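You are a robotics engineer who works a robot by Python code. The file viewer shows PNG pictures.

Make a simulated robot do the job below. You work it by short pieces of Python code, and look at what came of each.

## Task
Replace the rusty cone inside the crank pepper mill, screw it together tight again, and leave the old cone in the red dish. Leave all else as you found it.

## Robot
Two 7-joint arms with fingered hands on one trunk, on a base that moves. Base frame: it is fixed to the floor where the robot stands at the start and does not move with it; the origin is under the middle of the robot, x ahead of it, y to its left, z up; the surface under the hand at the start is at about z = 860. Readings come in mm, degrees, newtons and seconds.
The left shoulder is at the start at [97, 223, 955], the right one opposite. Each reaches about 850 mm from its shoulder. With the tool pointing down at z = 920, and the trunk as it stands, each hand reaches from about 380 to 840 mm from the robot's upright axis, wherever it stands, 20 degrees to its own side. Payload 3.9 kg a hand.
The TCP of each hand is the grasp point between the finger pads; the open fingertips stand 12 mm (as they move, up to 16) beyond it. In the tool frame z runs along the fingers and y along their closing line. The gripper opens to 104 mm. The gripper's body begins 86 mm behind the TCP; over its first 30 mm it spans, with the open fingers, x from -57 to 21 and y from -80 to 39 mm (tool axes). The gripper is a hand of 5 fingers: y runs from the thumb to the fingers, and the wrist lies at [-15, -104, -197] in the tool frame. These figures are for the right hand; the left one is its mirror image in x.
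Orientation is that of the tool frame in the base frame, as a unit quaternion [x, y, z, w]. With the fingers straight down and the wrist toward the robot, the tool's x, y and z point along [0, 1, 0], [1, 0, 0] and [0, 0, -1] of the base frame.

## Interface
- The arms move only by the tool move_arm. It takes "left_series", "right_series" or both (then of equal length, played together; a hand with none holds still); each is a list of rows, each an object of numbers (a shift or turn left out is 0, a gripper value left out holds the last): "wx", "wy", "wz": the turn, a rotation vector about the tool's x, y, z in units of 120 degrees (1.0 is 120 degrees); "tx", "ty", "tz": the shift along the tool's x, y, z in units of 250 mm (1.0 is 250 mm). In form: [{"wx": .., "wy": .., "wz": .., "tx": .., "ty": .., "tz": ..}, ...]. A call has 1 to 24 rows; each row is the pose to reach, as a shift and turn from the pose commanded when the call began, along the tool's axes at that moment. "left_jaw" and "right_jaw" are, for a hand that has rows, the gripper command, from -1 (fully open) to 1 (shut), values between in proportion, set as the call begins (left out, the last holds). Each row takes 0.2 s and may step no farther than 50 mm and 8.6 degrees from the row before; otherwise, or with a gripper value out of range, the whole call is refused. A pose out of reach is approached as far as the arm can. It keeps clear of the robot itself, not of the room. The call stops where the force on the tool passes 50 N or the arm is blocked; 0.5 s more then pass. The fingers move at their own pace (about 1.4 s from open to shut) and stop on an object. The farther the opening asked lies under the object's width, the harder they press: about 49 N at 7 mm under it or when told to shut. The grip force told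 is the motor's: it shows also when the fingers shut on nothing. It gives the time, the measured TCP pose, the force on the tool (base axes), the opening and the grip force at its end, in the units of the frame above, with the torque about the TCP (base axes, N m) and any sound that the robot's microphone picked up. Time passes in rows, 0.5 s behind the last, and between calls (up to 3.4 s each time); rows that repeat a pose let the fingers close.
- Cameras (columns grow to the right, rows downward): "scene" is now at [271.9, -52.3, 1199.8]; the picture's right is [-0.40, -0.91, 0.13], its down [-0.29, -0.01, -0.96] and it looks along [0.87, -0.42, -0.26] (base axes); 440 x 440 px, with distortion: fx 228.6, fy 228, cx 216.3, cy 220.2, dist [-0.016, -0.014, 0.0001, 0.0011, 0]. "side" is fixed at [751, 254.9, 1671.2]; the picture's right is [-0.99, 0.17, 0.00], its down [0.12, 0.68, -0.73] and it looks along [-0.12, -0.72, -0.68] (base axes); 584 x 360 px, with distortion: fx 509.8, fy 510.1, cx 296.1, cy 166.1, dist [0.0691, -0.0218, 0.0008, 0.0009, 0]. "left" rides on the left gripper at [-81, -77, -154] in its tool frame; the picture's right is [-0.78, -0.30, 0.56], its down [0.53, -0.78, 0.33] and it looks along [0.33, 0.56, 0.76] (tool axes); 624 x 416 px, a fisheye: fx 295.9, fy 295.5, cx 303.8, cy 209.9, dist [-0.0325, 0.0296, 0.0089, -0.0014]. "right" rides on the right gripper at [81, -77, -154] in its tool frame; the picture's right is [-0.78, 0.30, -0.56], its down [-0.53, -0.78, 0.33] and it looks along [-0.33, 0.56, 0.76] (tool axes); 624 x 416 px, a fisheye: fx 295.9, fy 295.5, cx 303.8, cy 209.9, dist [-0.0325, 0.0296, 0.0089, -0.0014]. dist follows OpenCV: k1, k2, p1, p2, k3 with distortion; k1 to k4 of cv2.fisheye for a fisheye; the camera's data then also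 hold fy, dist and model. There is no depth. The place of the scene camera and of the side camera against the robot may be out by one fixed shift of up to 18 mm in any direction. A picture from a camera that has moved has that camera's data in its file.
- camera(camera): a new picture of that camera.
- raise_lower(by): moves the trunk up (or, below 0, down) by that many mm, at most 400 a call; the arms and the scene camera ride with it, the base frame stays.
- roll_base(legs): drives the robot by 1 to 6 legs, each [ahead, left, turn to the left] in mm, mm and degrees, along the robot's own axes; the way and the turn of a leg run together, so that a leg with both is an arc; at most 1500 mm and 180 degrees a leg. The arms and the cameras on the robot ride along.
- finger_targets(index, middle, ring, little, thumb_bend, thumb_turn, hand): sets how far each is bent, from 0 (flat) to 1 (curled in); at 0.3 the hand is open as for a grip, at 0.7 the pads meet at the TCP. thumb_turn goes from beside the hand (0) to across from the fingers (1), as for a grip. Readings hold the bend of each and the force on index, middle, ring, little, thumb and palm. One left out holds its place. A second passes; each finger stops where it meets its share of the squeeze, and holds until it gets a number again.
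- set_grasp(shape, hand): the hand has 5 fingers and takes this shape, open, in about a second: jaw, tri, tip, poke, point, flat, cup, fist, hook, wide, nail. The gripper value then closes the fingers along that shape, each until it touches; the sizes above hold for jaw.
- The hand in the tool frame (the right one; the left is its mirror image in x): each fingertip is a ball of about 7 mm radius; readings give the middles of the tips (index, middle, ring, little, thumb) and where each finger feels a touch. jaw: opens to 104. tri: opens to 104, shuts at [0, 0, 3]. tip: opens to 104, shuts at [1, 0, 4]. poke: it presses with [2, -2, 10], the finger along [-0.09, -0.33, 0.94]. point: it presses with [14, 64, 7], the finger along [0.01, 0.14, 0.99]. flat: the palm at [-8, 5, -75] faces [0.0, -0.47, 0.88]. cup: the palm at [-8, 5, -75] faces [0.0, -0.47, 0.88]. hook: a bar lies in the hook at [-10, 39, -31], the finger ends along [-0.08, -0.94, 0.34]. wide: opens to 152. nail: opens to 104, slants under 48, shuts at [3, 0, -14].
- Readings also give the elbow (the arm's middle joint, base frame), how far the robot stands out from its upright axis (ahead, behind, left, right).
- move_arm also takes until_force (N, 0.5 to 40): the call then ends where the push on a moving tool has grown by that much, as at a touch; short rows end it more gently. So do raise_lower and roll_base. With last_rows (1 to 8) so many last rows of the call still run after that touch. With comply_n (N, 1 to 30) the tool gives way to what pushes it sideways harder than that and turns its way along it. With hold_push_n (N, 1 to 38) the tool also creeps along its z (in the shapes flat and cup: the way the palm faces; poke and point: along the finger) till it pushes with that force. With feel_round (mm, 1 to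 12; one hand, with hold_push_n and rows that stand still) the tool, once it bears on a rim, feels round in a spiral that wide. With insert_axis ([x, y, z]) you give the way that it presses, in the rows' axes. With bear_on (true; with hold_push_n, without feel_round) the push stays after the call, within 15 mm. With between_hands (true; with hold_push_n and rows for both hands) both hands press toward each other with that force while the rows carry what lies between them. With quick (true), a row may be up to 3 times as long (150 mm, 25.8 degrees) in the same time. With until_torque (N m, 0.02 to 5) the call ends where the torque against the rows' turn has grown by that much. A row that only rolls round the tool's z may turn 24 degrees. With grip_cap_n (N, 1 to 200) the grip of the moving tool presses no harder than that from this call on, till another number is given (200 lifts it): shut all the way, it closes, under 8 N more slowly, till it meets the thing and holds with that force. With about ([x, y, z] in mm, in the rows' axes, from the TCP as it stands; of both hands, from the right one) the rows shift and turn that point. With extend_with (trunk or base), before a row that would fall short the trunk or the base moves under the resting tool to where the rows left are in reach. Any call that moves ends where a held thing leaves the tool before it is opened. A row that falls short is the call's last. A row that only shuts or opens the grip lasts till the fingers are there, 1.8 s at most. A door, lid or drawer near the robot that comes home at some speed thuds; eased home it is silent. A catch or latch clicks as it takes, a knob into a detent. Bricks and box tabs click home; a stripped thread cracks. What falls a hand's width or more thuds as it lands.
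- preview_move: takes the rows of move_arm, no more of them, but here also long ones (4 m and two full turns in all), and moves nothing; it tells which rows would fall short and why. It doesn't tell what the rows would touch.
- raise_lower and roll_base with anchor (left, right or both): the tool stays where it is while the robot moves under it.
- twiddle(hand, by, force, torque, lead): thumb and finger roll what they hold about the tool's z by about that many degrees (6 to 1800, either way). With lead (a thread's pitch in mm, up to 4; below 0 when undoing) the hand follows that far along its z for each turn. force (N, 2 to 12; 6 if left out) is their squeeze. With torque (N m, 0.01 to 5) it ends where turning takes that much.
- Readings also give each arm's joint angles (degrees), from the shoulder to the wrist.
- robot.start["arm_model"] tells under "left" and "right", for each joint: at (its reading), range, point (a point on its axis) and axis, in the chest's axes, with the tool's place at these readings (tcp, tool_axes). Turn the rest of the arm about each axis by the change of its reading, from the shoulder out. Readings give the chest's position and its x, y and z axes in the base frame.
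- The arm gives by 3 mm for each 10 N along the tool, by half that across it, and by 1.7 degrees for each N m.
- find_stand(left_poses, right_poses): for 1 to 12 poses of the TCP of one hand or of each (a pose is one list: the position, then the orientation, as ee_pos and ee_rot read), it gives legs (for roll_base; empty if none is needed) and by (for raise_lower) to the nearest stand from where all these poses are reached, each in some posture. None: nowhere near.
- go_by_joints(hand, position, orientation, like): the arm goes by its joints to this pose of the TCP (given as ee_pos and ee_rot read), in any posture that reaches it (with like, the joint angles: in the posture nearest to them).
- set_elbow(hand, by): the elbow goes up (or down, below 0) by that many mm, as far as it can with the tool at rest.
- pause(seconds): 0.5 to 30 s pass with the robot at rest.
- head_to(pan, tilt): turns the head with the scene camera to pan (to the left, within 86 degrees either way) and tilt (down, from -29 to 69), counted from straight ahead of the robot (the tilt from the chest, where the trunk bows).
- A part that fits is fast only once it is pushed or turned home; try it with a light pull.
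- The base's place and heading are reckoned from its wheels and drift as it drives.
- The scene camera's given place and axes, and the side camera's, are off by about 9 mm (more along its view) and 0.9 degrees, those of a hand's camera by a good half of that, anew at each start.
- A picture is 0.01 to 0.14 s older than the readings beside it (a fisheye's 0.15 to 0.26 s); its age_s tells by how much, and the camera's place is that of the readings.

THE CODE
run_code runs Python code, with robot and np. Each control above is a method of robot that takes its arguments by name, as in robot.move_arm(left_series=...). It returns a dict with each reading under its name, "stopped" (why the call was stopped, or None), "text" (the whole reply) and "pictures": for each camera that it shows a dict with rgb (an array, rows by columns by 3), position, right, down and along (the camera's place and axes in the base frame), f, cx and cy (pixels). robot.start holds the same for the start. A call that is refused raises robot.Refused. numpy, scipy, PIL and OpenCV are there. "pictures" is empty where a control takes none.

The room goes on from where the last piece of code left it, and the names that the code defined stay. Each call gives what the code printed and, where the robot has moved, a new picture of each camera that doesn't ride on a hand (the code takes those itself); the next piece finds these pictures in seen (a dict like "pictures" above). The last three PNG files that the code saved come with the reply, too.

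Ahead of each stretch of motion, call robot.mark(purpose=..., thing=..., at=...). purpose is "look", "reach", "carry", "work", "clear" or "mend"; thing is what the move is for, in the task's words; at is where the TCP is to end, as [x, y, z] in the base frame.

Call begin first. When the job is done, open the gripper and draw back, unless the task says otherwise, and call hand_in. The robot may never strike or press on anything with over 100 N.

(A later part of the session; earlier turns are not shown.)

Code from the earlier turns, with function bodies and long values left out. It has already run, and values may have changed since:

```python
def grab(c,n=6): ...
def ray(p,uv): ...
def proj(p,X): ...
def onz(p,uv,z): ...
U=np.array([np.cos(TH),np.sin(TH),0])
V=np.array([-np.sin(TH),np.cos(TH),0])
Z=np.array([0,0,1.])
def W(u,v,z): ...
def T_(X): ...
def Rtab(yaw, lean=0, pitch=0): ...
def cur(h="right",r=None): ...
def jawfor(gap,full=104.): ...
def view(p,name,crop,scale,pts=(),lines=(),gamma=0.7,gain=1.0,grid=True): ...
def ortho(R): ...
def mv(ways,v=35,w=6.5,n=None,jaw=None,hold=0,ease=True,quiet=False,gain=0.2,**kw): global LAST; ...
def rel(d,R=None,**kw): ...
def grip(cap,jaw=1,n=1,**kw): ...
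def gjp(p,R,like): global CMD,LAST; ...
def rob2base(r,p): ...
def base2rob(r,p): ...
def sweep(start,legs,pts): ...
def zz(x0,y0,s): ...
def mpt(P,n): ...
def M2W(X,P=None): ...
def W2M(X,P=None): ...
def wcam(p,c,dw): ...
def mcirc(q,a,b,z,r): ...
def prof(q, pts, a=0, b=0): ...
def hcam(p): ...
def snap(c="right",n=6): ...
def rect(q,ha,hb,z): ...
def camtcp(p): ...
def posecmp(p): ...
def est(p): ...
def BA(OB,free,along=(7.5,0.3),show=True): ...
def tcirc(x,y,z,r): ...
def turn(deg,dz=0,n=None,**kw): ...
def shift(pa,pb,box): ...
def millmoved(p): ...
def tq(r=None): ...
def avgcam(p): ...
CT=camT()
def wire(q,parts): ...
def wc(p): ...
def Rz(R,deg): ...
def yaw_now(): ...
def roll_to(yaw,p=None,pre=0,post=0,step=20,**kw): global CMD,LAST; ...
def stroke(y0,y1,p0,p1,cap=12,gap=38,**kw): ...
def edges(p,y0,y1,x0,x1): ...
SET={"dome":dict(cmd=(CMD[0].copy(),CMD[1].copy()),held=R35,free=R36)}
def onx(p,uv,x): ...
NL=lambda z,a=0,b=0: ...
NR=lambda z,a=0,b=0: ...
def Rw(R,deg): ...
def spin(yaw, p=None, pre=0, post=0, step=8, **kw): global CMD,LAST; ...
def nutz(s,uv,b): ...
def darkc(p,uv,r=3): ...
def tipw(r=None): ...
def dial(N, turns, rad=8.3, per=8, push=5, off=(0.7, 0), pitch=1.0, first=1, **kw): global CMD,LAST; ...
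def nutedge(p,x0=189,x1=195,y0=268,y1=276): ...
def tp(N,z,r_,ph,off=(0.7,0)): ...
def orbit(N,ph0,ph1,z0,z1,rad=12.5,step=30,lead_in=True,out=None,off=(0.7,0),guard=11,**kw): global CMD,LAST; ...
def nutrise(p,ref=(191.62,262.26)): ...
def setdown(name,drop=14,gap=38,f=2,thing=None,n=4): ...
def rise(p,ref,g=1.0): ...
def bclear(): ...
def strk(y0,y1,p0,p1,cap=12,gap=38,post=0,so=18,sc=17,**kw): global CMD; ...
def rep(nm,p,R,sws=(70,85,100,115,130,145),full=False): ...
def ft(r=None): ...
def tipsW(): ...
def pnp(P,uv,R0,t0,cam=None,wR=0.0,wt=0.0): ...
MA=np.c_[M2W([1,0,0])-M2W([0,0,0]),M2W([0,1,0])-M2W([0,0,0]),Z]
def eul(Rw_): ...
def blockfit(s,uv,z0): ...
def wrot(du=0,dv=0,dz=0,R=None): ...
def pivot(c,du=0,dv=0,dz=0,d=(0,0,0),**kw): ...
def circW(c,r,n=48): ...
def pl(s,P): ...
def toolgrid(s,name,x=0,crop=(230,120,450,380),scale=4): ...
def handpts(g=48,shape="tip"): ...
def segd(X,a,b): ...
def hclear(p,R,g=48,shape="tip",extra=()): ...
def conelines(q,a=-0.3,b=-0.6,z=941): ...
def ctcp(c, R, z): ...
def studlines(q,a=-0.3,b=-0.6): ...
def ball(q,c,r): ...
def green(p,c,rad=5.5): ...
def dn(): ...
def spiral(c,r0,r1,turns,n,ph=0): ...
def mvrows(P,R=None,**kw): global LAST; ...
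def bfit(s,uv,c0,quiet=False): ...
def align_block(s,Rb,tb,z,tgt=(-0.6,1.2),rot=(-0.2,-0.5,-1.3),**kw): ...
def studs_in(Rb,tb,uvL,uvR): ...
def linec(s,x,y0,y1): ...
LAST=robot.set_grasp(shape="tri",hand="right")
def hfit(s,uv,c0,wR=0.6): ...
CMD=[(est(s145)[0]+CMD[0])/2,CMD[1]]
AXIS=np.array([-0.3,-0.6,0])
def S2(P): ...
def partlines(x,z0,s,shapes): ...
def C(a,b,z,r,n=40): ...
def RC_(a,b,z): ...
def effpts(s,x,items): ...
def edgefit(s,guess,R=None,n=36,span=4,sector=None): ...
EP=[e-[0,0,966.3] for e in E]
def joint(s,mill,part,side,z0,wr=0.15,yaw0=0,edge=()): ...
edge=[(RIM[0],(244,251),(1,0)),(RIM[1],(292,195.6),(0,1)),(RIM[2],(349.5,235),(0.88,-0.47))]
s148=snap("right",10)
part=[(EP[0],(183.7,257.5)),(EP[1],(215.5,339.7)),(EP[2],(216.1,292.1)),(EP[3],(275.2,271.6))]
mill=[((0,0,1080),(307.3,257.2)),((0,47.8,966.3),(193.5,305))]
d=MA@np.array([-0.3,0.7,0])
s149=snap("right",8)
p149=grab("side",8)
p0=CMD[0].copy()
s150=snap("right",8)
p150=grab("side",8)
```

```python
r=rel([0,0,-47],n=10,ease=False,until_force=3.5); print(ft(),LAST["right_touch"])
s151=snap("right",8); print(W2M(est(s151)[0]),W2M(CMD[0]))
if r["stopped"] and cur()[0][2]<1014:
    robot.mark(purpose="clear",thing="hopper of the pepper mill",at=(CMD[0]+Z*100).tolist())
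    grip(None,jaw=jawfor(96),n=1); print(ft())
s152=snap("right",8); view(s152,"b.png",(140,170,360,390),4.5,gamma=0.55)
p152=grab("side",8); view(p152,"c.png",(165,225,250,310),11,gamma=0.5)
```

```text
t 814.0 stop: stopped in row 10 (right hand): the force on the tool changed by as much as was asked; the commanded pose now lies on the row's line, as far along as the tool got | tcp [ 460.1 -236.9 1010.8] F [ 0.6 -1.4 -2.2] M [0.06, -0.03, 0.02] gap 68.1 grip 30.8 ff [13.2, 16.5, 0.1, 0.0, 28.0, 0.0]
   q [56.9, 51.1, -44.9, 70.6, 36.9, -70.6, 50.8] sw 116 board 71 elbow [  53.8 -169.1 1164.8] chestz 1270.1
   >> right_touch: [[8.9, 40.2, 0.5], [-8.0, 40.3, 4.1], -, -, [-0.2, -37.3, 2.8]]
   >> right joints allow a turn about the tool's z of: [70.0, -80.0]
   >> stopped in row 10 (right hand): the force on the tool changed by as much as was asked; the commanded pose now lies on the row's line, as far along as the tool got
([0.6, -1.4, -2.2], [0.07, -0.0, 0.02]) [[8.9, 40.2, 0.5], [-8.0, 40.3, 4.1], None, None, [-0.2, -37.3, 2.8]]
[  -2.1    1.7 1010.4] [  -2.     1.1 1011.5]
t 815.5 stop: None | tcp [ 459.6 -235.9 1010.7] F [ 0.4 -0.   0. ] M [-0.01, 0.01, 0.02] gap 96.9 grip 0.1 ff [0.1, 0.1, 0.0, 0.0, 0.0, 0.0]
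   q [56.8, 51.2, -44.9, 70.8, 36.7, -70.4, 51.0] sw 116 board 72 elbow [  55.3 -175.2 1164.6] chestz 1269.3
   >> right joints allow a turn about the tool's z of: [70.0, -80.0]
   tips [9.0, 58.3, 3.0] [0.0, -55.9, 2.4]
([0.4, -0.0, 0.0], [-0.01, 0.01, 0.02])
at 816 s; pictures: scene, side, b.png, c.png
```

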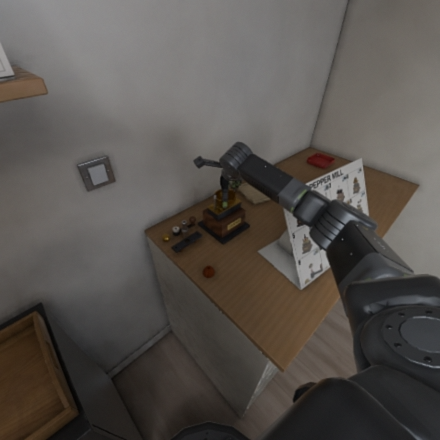

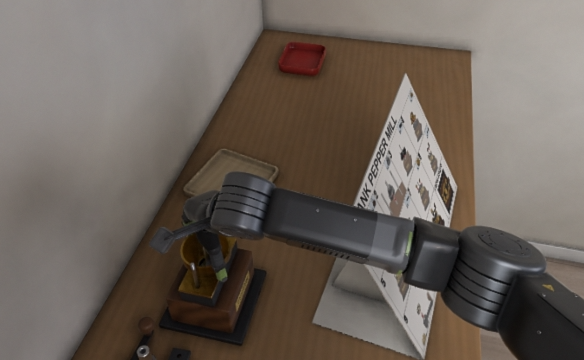

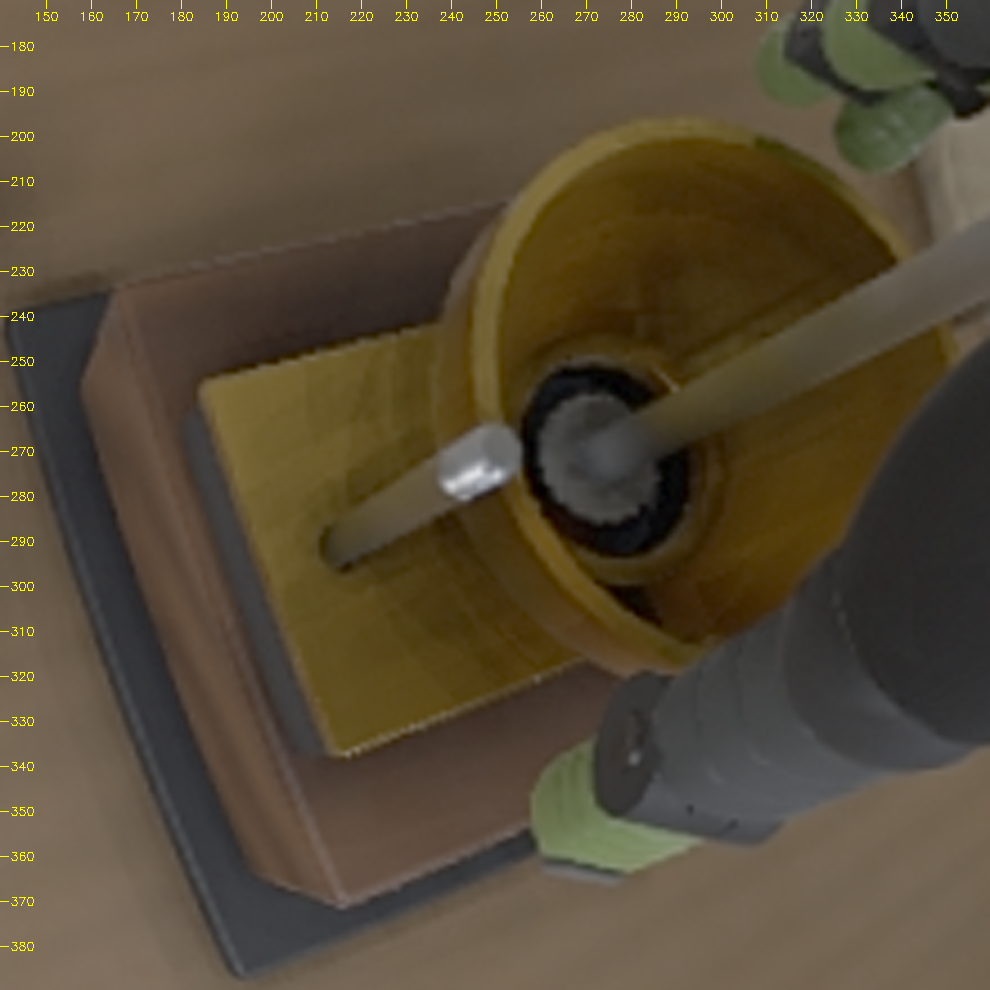

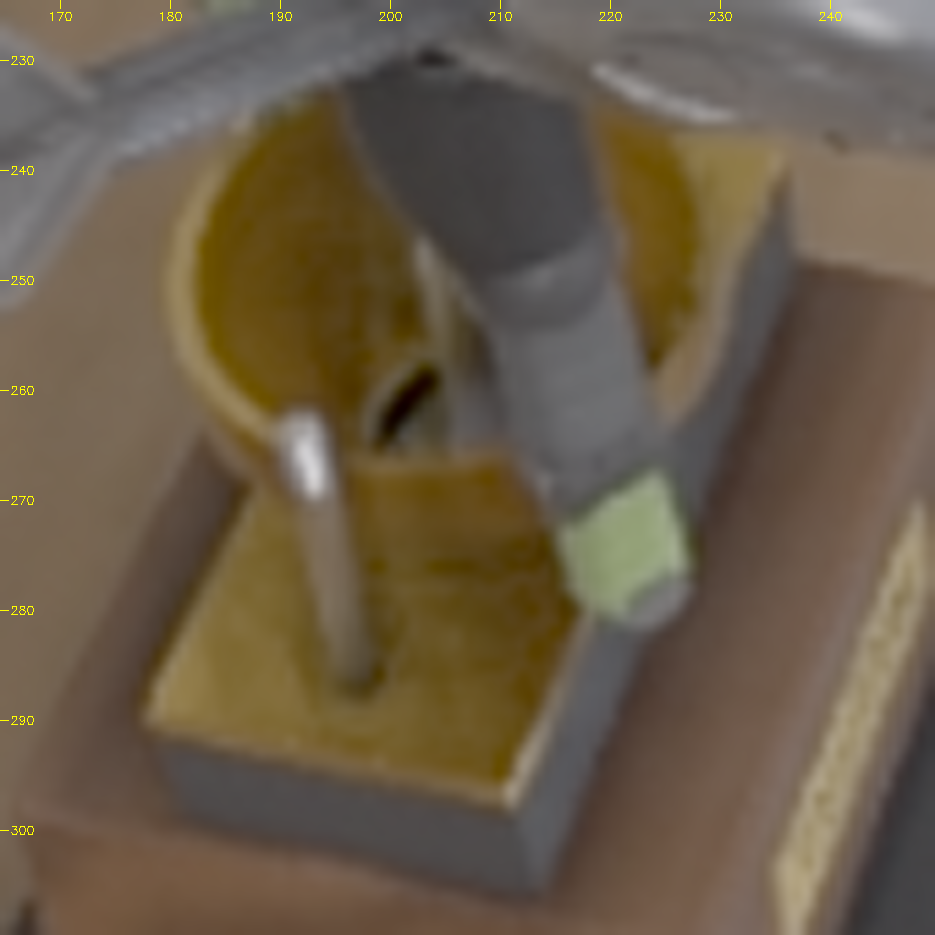

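```python
ss=SET["sleeve"]; RS=ss["cmd"][1]; pS=est(ss["free"])[0]; print(T_(ss["cmd"][0]),T_(pS),T_(est(ss["held"])[0]),ss["held"]["tips"].tolist(),ss["free"]["tips"].tolist())
p0=CMD[0].copy()
r=mv([(p0+Z*50,None),(p0+Z*92+V*6,Rtab(-42)),(W(480,-170,1095),Rtab(-32))],v=32,gain=0.3,quiet=True,ease=True)
robot.mark(purpose="reach",thing="sleeve of the pepper mill",at=pS.tolist())
r=mv([(pS+Z*110-V*12,RS),(pS+Z*28,RS)],v=30,jaw=jawfor(38),gain=0.3,hold=1)
s153=snap("right",8); view(s153,"b.png",(220,180,380,340),5.5,gamma=0.55); view(ss["free"],"a.png",(220,180,380,340),5.5,gamma=0.55); view(ss["held"],"c.png",(220,180,380,340),5.5,gamma=0.55); print(T_(est(s153)[0]))
```

```text
[512.9 -85.6 926.7] [513.  -85.3 926.4] [513.3 -85.3 926. ] [[8.2, 8.8, 4.0], [-7.4, 11.1, 2.8], [-25.7, -3.9, -66.3], [-37.1, -4.7, -70.8], [1.5, -13.8, 2.7]] [[9.0, 24.1, 3.9], [-9.2, 23.9, 3.7], [-24.3, -7.7, -56.1], [-35.0, -7.6, -62.5], [-0.2, -25.4, 3.6]]
t 819.9 stop: None | tcp [513.2 -85.1 955.7] F [-0.8  0.6  0. ] M [0.01, -0.03, 0.0] gap 36.8 grip 0.1 ff [0.0, 0.1, 0.0, 0.0, 0.0, 0.0]
   q [56.6, 37.2, -49.1, 67.8, 37.5, -64.7, 36.6] sw 120 board 126 elbow [ 111.2 -117.4 1133.8] chestz 1268.3
   >> right joints allow a turn about the tool's z of: [70.0, -70.0]
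[513.3 -85.3 955.6]
at 820 s; pictures: scene, side, b.png, a.png, c.png
```

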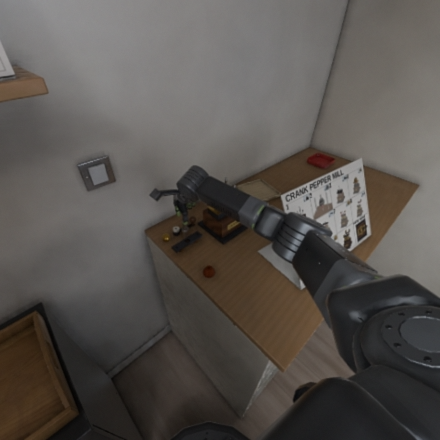

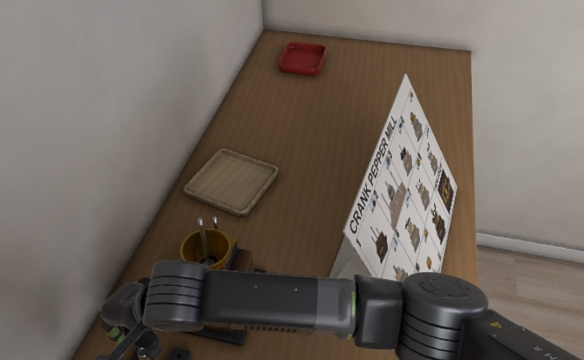

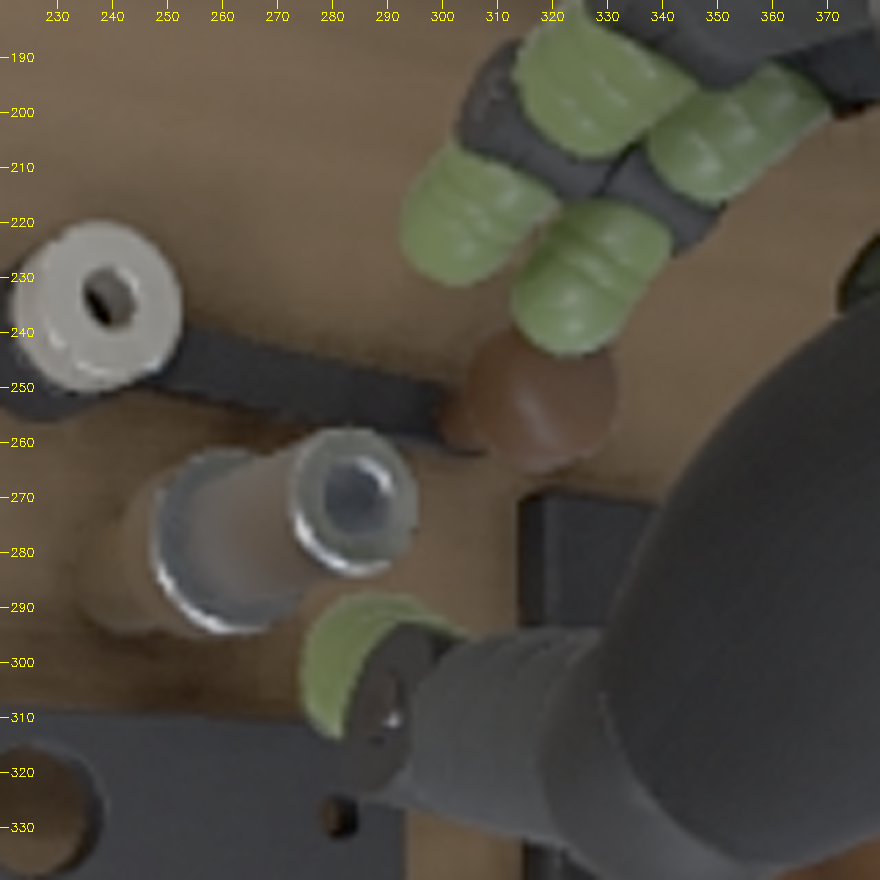

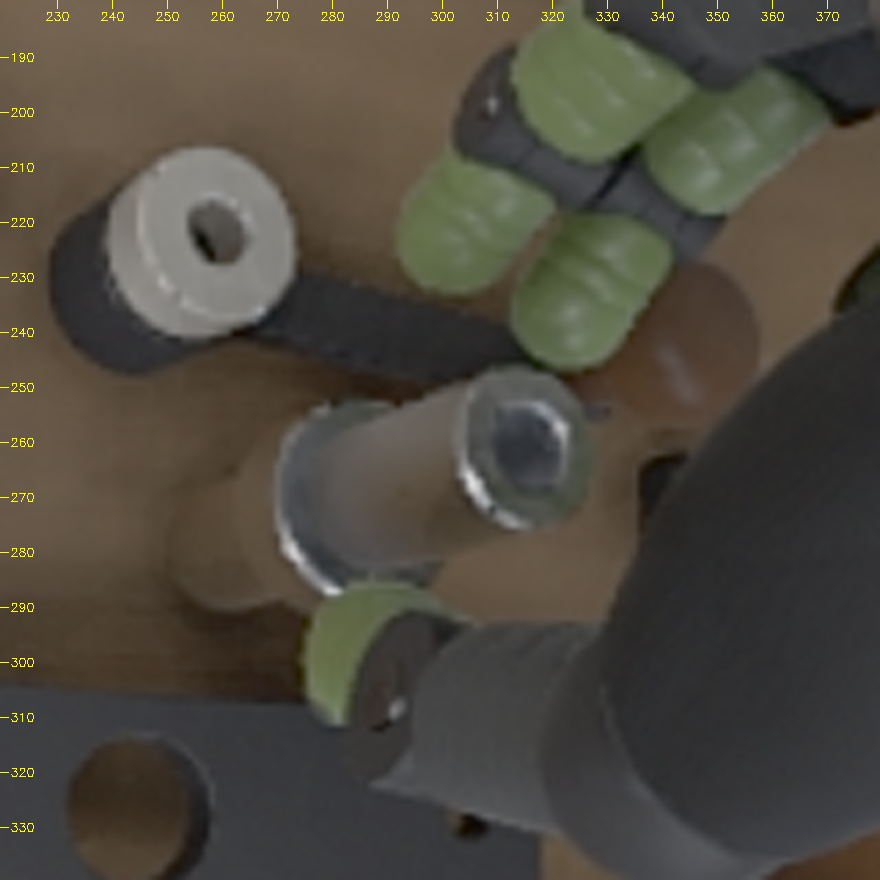

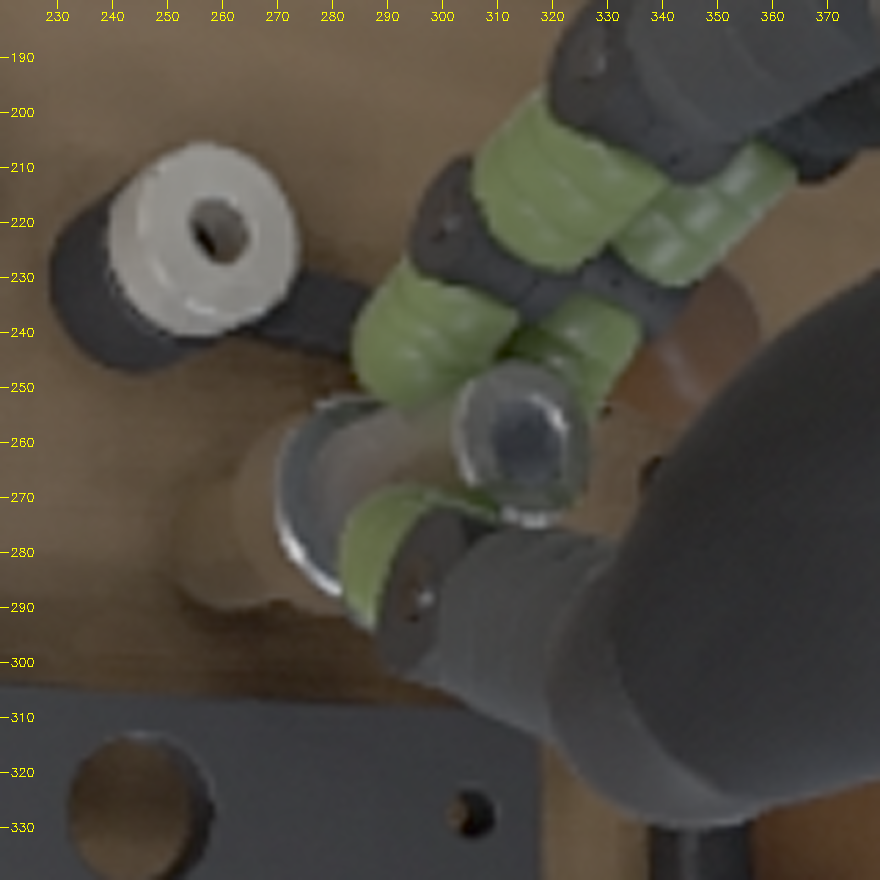

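```python
q=wc(s153); ct=onz(q,(283.8,270.8),932.5); cc=onz(q,(261.5,277.8),902.5); print(T_(ct),T_(cc),T_(onz(wc(ss["free"]),(315,261),932.5)))
p_,R_=est(ss["free"]); print((onz(wc(ss["free"]),(315,261),932.5)-p_)@R_)
tg=ct+Z*(921.5-932.5)-RS@np.array([0.3,-1.0,0]); print(T_(tg))
CMD=[est(s153)[0],CMD[1]]
r=mv([(tg+Z*22,None),(tg,None)],n=6,gain=0,until_force=1.5,ease=False)
s154=snap("right",8); view(s154,"b.png",(240,200,360,320),7,gamma=0.55); print(T_(est(s154)[0]))
```

```text
[510.9 -84.7 932.5] [510.6 -82.8 902.5] [511.7 -89.1 932.5]
[-3.9  0.1 -6.1]
[511.7 -85.3 921.5]
t 821.7 stop: None | tcp [512.1 -84.4 920.3] F [-0.1 -0.9  0.3] M [0.0, -0.01, 0.0] gap 36.8 grip 0.0 ff [0.0, 0.1, 0.0, 0.0, 0.0, 0.0]
   q [54.6, 36.5, -51.3, 65.2, 36.7, -60.1, 38.0] sw 118 board 127 elbow [ 109.2 -114.  1120.3] chestz 1267.7
   >> right joints allow a turn about the tool's z of: [70.0, -60.0]
[512.2 -84.  920.2]
at 822 s; pictures: scene, side, b.png
```

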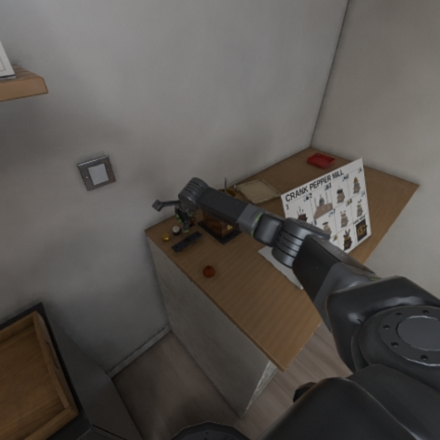

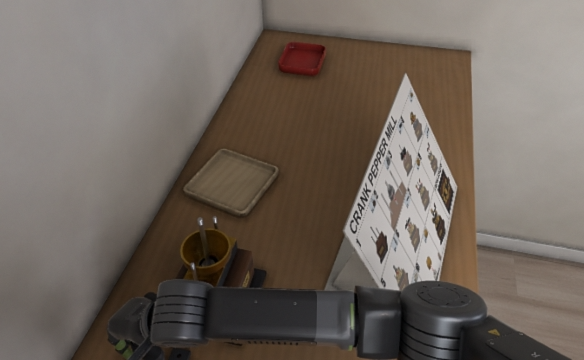

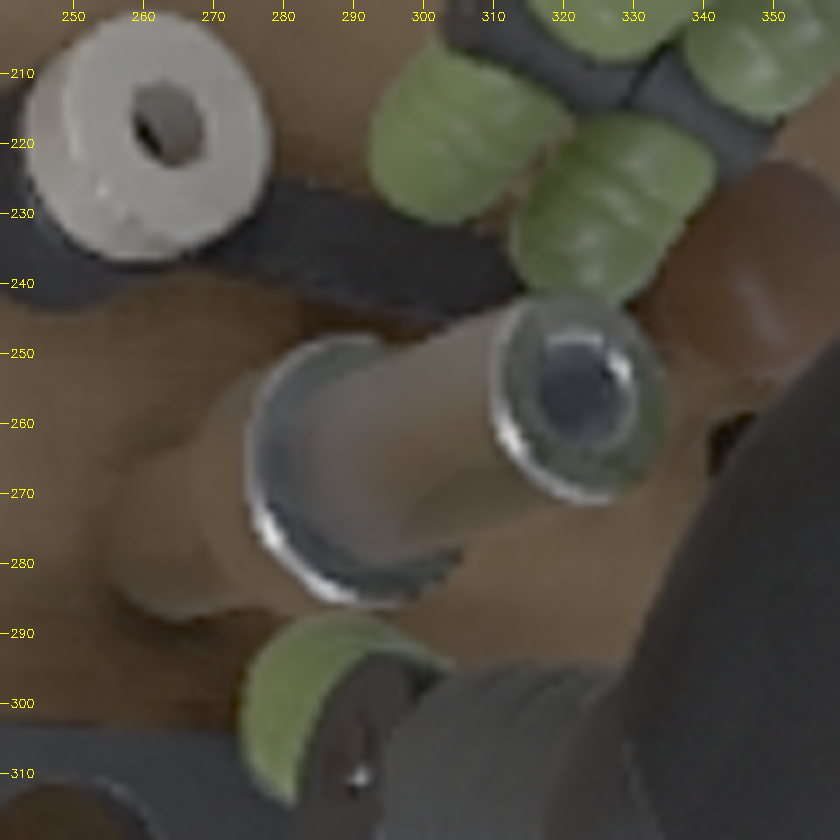

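```python
def tri_(obs):
    A=np.zeros((3,3)); b=np.zeros(3)
    for q,uv in obs:
        d=ray(q,uv); d=d/np.linalg.norm(d); M=np.eye(3)-np.outer(d,d); A+=M; b+=M@np.array(q["position"])
    return np.linalg.solve(A,b)
print(T_(tri_([(wc(s153),(283.8,270.8)),(wc(s154),(322,256.5))])))
for z in (928,932.5,937): print(z,[T_(onz(wc(s_),uv,z)).round(1).tolist() for s_,uv in ((s153,(283.8,270.8)),(s154,(322,256.5)),(ss["free"],(315,261)))])
# tool-frame fit of the whole sleeve in this view
def sleeve_lines(c,tilt=(0,0),top=73):
    return [C(c[0],c[1],c[2],9),C(c[0],c[1],c[2],4.6),C(c[0],c[1],c[2]+30,13),C(c[0],c[1],c[2]+top,9)]
for z in (-9,-12.3,-15):
    d=ray(CT,(322,256.5)); o=np.array(CT["position"]); c=o+d*(z-o[2])/d[2]; print(c)
d=ray(CT,(322,256.5)); c=o+d*(-12.3-o[2])/d[2]
view(s154,"b.png",(240,200,360,320),7,gamma=0.55,lines=[proj(CT,np.array(L)) for L in sleeve_lines(c)])
view(s153,"a.png",(220,220,320,320),8,gamma=0.55,lines=[pl(wc(s153),circW(W(511,-85,z),r_)) for z,r_ in ((932.5,9),(902.5,13),(859.5,9))])
```

```text
[506.  -74.4 950.8]
928 [[512.0, -87.2, 928.0], [513.8, -91.7, 928.0], [513.2, -92.3, 928.0]]
932.5 [[510.9, -84.7, 932.5], [512.3, -88.3, 932.5], [511.7, -89.1, 932.5]]
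937 [[509.7, -82.1, 937.0], [510.7, -84.9, 937.0], [510.3, -85.8, 937.0]]
[-5.9  3.5 -9. ]
[ -3.9   1.6 -12.3]
[ -2.3   0.1 -15. ]
at 822 s; pictures: b.png, a.png
```

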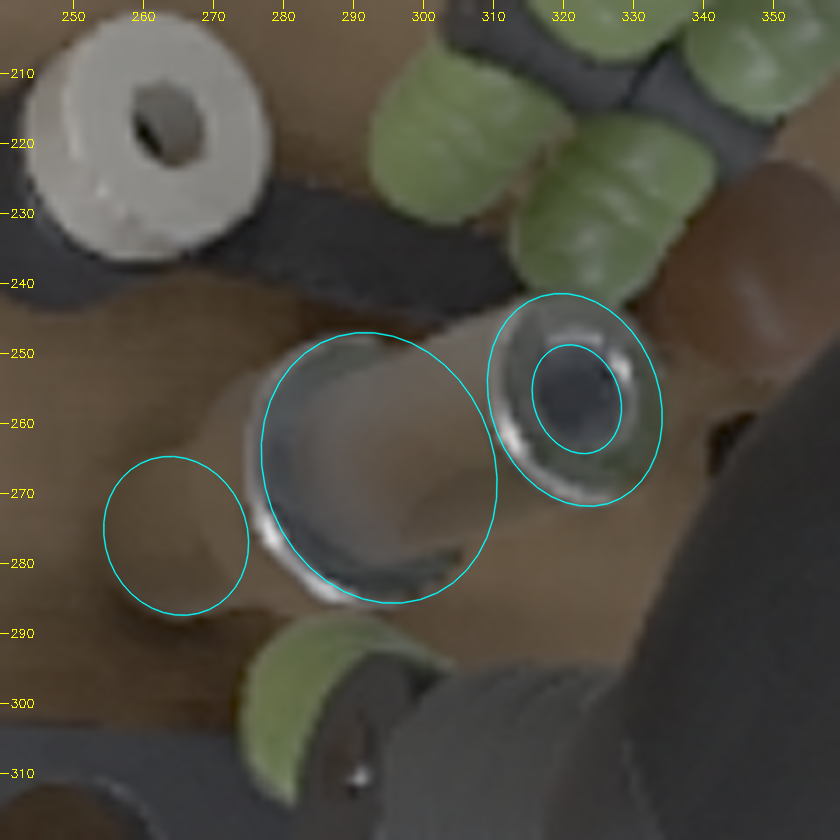

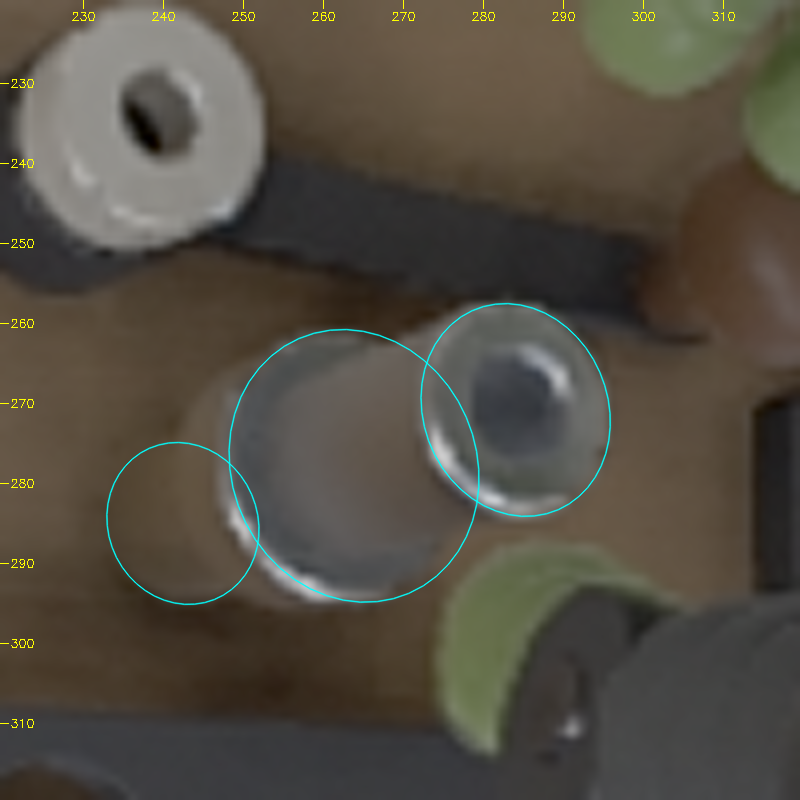

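```python
r=rel(RS@np.array([-4.2,2.4,0])+Z*0.5,n=2,ease=False,hold=1,quiet=True)
s155=snap("right",8); view(s155,"b.png",(240,200,360,320),7,gamma=0.55,lines=[proj(CT,np.array(L)) for L in sleeve_lines([0.3,-1,-11.8])]); print(T_(est(s155)[0]))
```

```text
[512.4 -90.6 919.7]
at 823 s; pictures: scene, side, b.png
```

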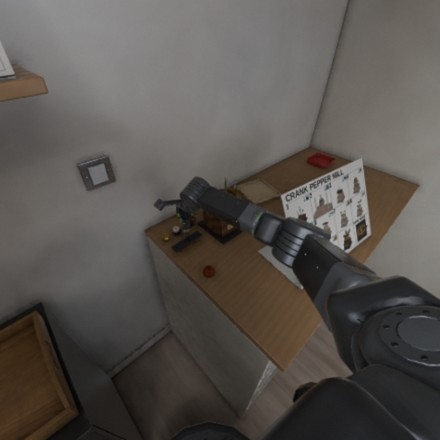

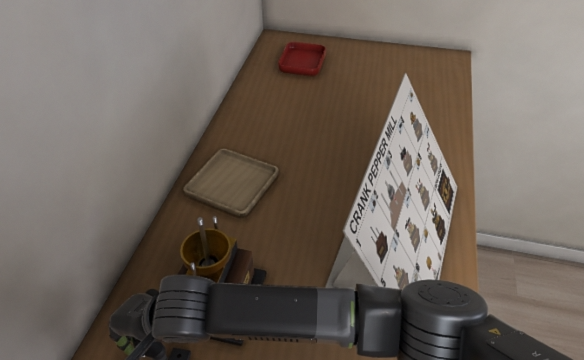

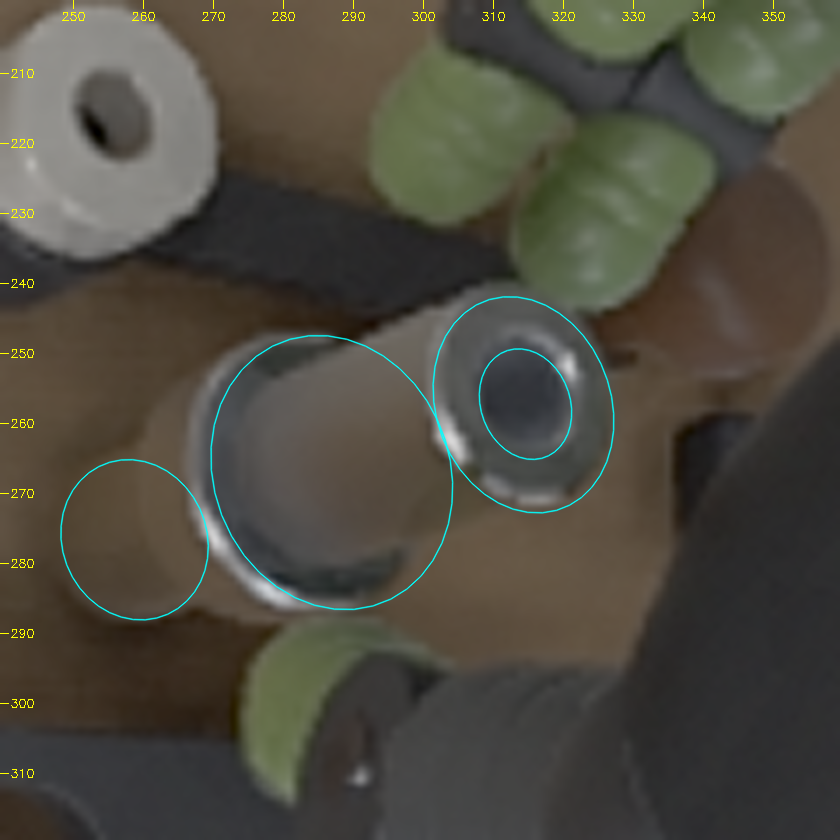

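```python
r=grip(12,n=7); print(ft(),LAST["right_fingertips"])
s156=snap("right",6)
if LAST["right_grasp_force"]>6:
    robot.mark(purpose="carry",thing="sleeve of the pepper mill",at=M2W([0,0,1028]).tolist())
    r=rel([0,0,45],n=5,hold=1); print(ft())
s157=snap("right",8); view(s156,"a.png",(240,200,360,320),7,gamma=0.55,lines=[proj(CT,np.array(L)) for L in sleeve_lines([0.3,-1,-11.8])]); view(s157,"b.png",(240,200,360,320),7,gamma=0.55,lines=[proj(CT,np.array(L)) for L in sleeve_lines([0.3,-1,-11.8])])
```

```text
t 825.3 stop: None | tcp [512.6 -91.2 919.7] F [ 0.4 -0.2 -0.3] M [0.01, -0.03, 0.0] gap 5.5 grip 8.5 ff [7.0, 2.6, 0.0, 0.1, 8.0, 0.1]
   q [54.7, 36.7, -51.0, 64.4, 37.2, -59.5, 37.0] sw 118 board 125 elbow [ 103.8 -115.1 1122.9] chestz 1267.7
   >> right_touch: [[7.9, 4.8, 5.6], [-4.4, 1.5, 3.7], -, -, [2.5, -10.9, 3.4]]
   >> right joints allow a turn about the tool's z of: [70.0, -60.0]
   tips [10.2, 8.9, 5.0] [-0.7, -15.4, 3.5]
([0.4, -0.2, -0.3], [0.02, -0.02, 0.0]) [[10.2, 8.9, 5.0], [-8.1, 5.9, 1.8], [-25.3, -7.0, -63.0], [-35.6, -7.5, -69.2], [-0.7, -15.4, 3.5]]
t 826.8 stop: None | tcp [513.  -90.2 963.7] F [-0.1  0.3 -0.9] M [-0.01, 0.0, 0.02] gap 5.8 grip 12.5 ff [9.5, 2.4, 0.0, 0.0, 10.8, 0.1]
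   q [57.7, 38.0, -49.7, 68.2, 38.6, -65.3, 36.4] sw 119 board 124 elbow [ 106.9 -118.4 1136.4] chestz 1267.7
   >> right_touch: [[6.7, 6.9, 5.3], [-4.3, 1.1, 2.8], -, -, [1.3, -10.3, 3.0]]
   >> right joints allow a turn about the tool's z of: [80.0, -70.0]
([-0.1, 0.3, -0.9], [-0.01, -0.0, 0.02])
at 827 s; pictures: scene, side, a.png, b.png
```

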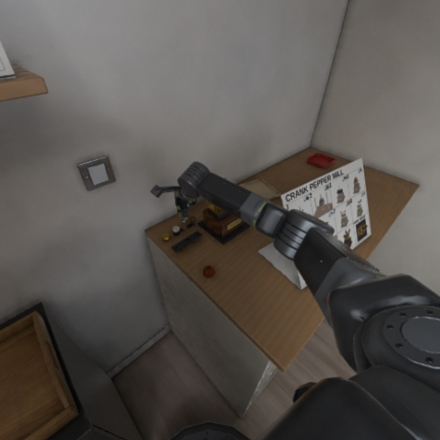

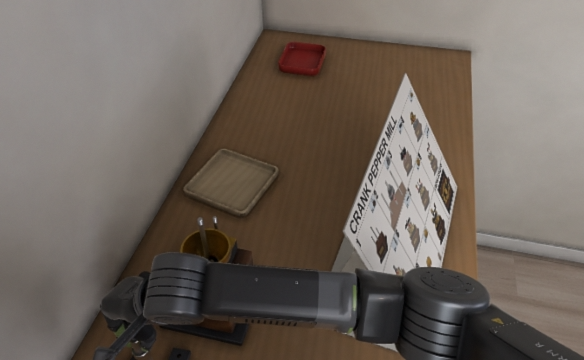

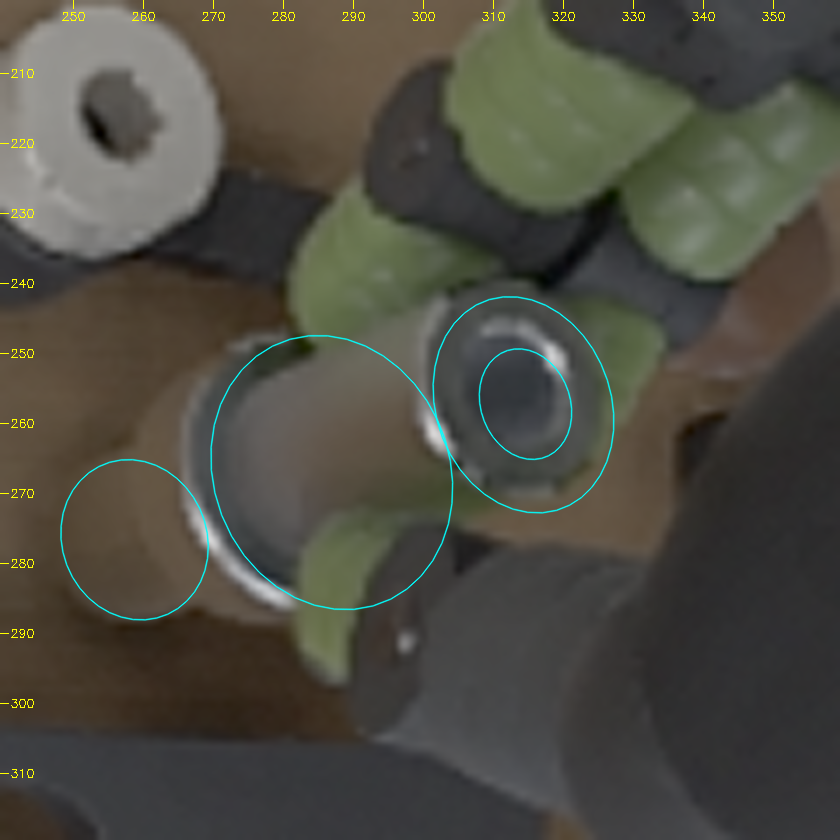

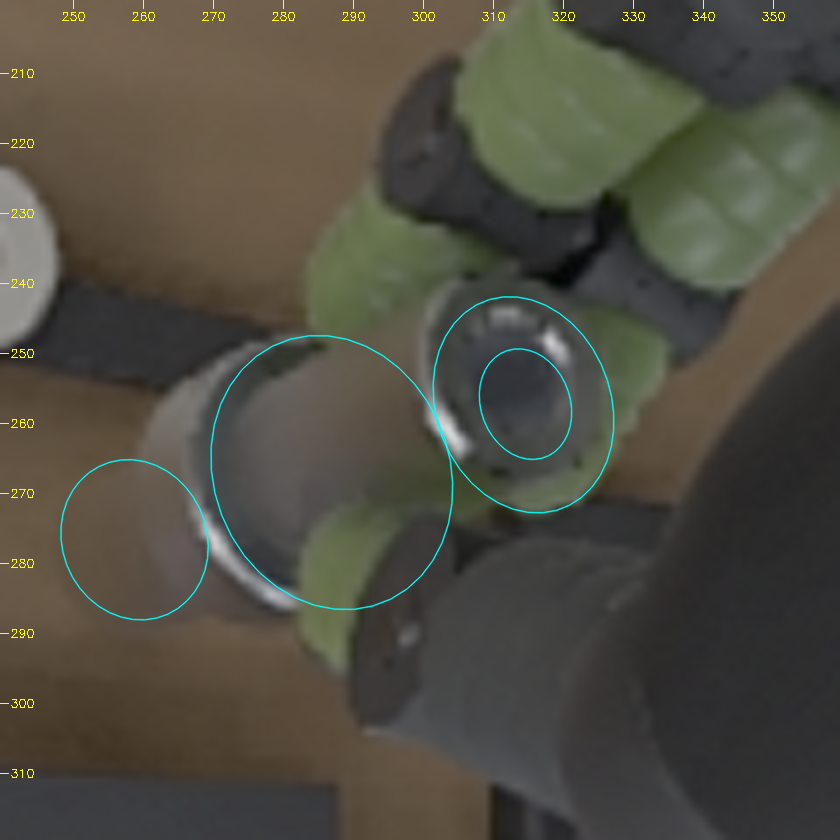

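```python
top=M2W(AXIS+[0,0,1146.5])-RS@np.array([0.3,-1.2,0])
p0=CMD[0].copy()
r=mv([(W(505,-105,1090),None),(top+V*55+U*16+Z*10,None),(top+V*10+U*3+Z*12,None),(top,None)],v=28,gain=0.3,hold=2); print(ft(),LAST["right_fingertips"])
s158=snap("right",10); q=wc(s158); view(s158,"b.png",(220,210,340,320),7.5,gamma=0.55,lines=[mcirc(q,-0.3,-0.6,1080,4),mcirc(q,-0.3,-0.6,1040,4)]); print(W2M(est(s158)[0]),W2M(CMD[0]))
p158=grab("side",10); view(p158,"c.png",(165,170,235,245),12,gamma=0.5)
c158=grab("scene",12); view(c158,"a.png",(205,150,250,200),18,gamma=0.5)
```

```text
t 830.4 stop: None | tcp [ 461.1 -239.7 1147.6] F [ 0.4  0.6 -1.2] M [-0.01, 0.01, 0.01] gap 5.1 grip 12.2 ff [10.3, 1.7, 0.1, 0.1, 10.9, 0.0]
   q [72.8, 50.9, -40.1, 63.3, 52.9, -79.3, 13.3] sw 127 board 147 elbow [  78.7 -173.4 1222.2] chestz 1269.8
   >> right_touch: [[8.0, 6.1, 4.7], [-5.1, 1.4, 4.1], -, -, [1.6, -9.4, 3.2]]
   >> right joints allow a turn about the tool's z of: [90.0, -50.0]
([0.4, 0.6, -1.2], [-0.01, 0.01, 0.01]) [[9.0, 9.9, 4.4], [-8.8, 4.6, 4.3], [-25.1, -3.9, -65.9], [-36.5, -5.8, -69.5], [-0.1, -15.1, 2.4]]
[  -0.2   -0.8 1146.8] [   0.3   -1.4 1146.8]
at 830 s; pictures: scene, side, b.png, c.png, a.png
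```

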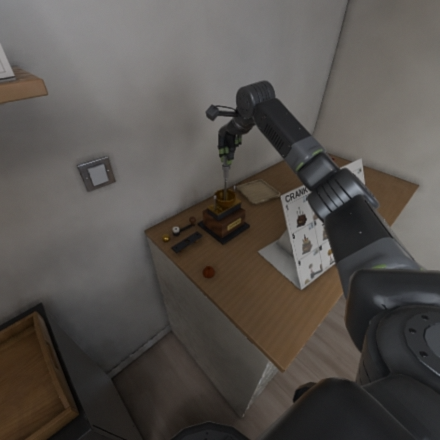

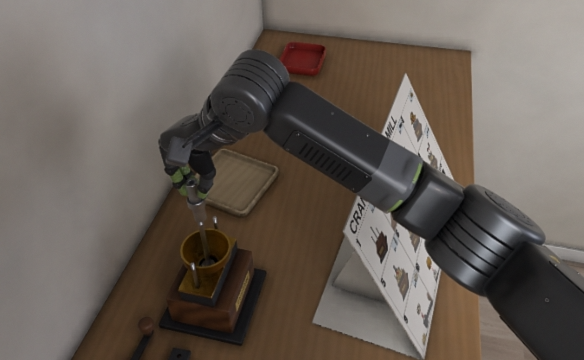

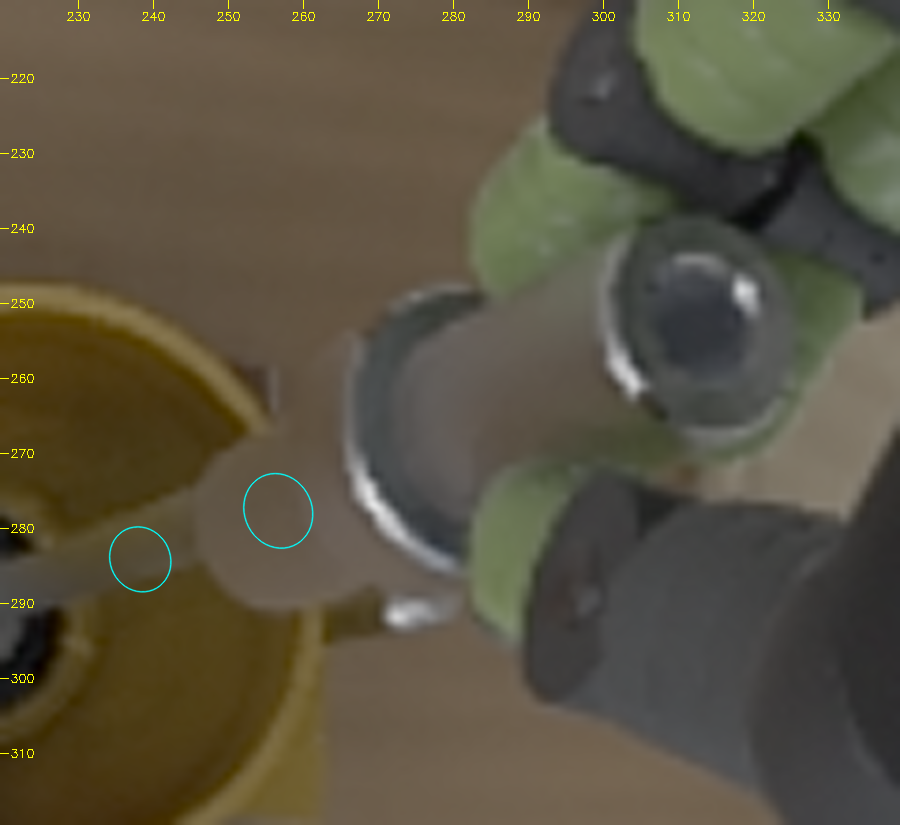

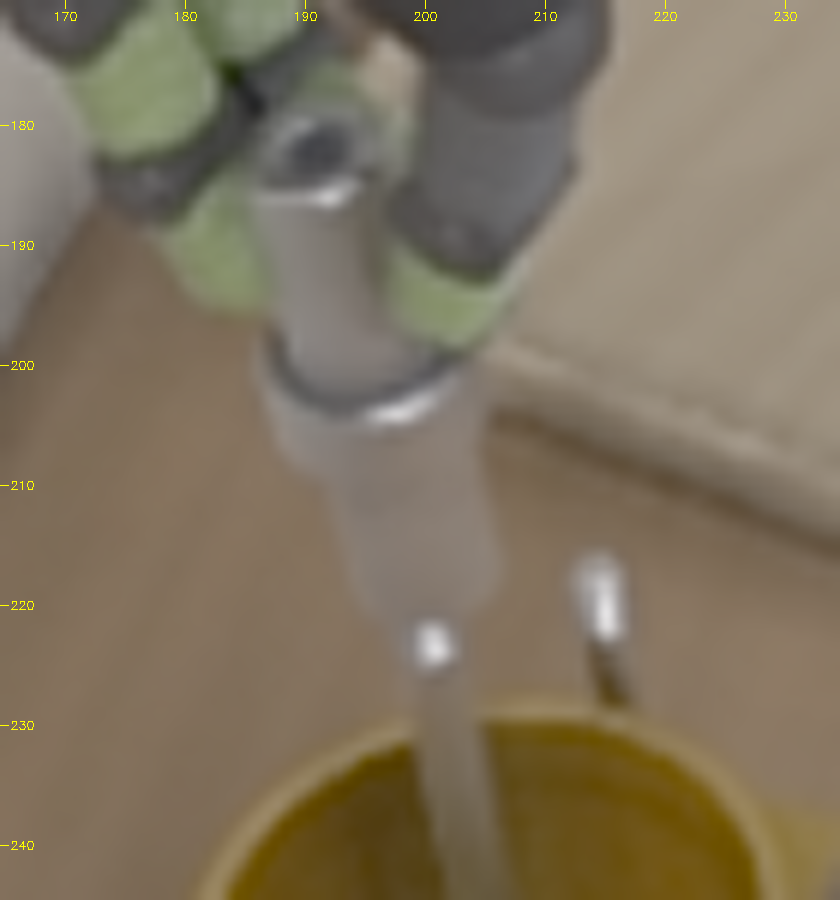

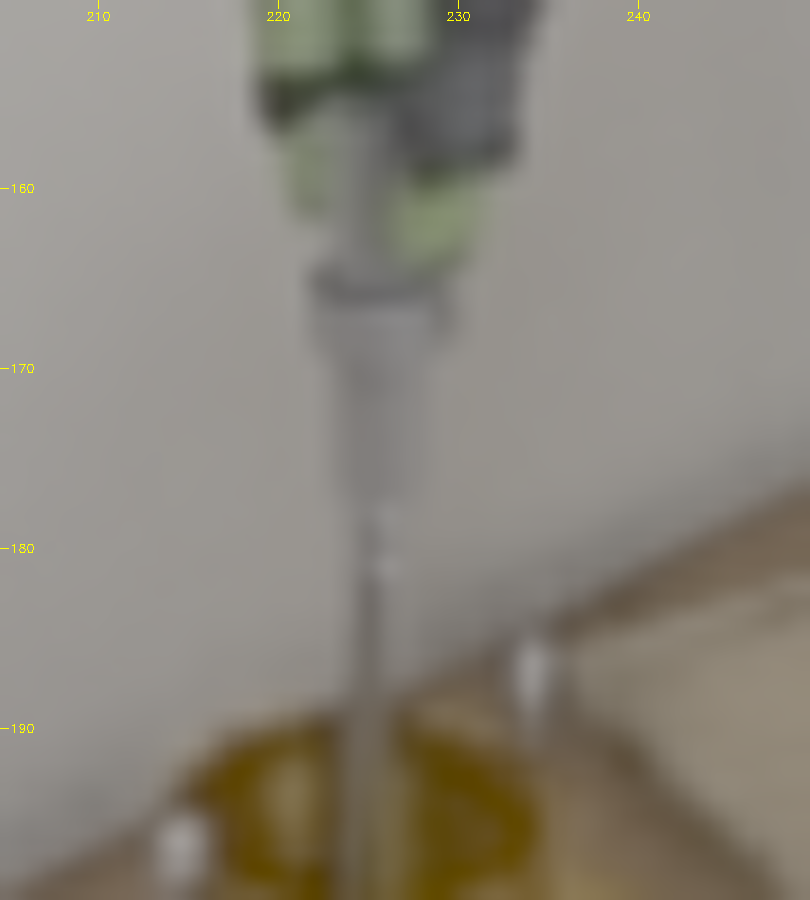

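```python
view(s158,"a.png",(150,230,300,350),6,gamma=0.5,lines=[mcirc(q,-0.3,-0.6+b,z,r_) for b,z,r_ in ((47.8,1030,3),(-47.8,1030,3),(0,1011.5,39),(0,967,10.3))]+[proj(CT,np.array(C(0,0,0,1)))])
SL=[(0,0,0),(0,0,73)]
x=joint(s158,[((0,-47.8,1030),(277,291))],[(SL[0],(256.3,279.2)),(SL[1],(312.8,253.3))],[(SL[0],(199.6,216.9)),(SL[1],(191.2,182))],1086,wr=0.1)
print(S2(M2W(AXIS+[0,0,1080])),S2(M2W(AXIS+[0,0,1040])))
```

```text
res [0.6, 0.3, -0.1, -0.5, -0.2, 0.1, 0.6, 0.1, -0.2, -0.4]
 cam corr [ 0.1 -0.8  0.3 -0.4  0.1 -0.1]  part a,b,z [  -1.9    2.  1086.6] rot [ 0.4  2.7 -0. ]
[199.6 218.7] [202.8 235.5]
at 830 s; pictures: a.png
```

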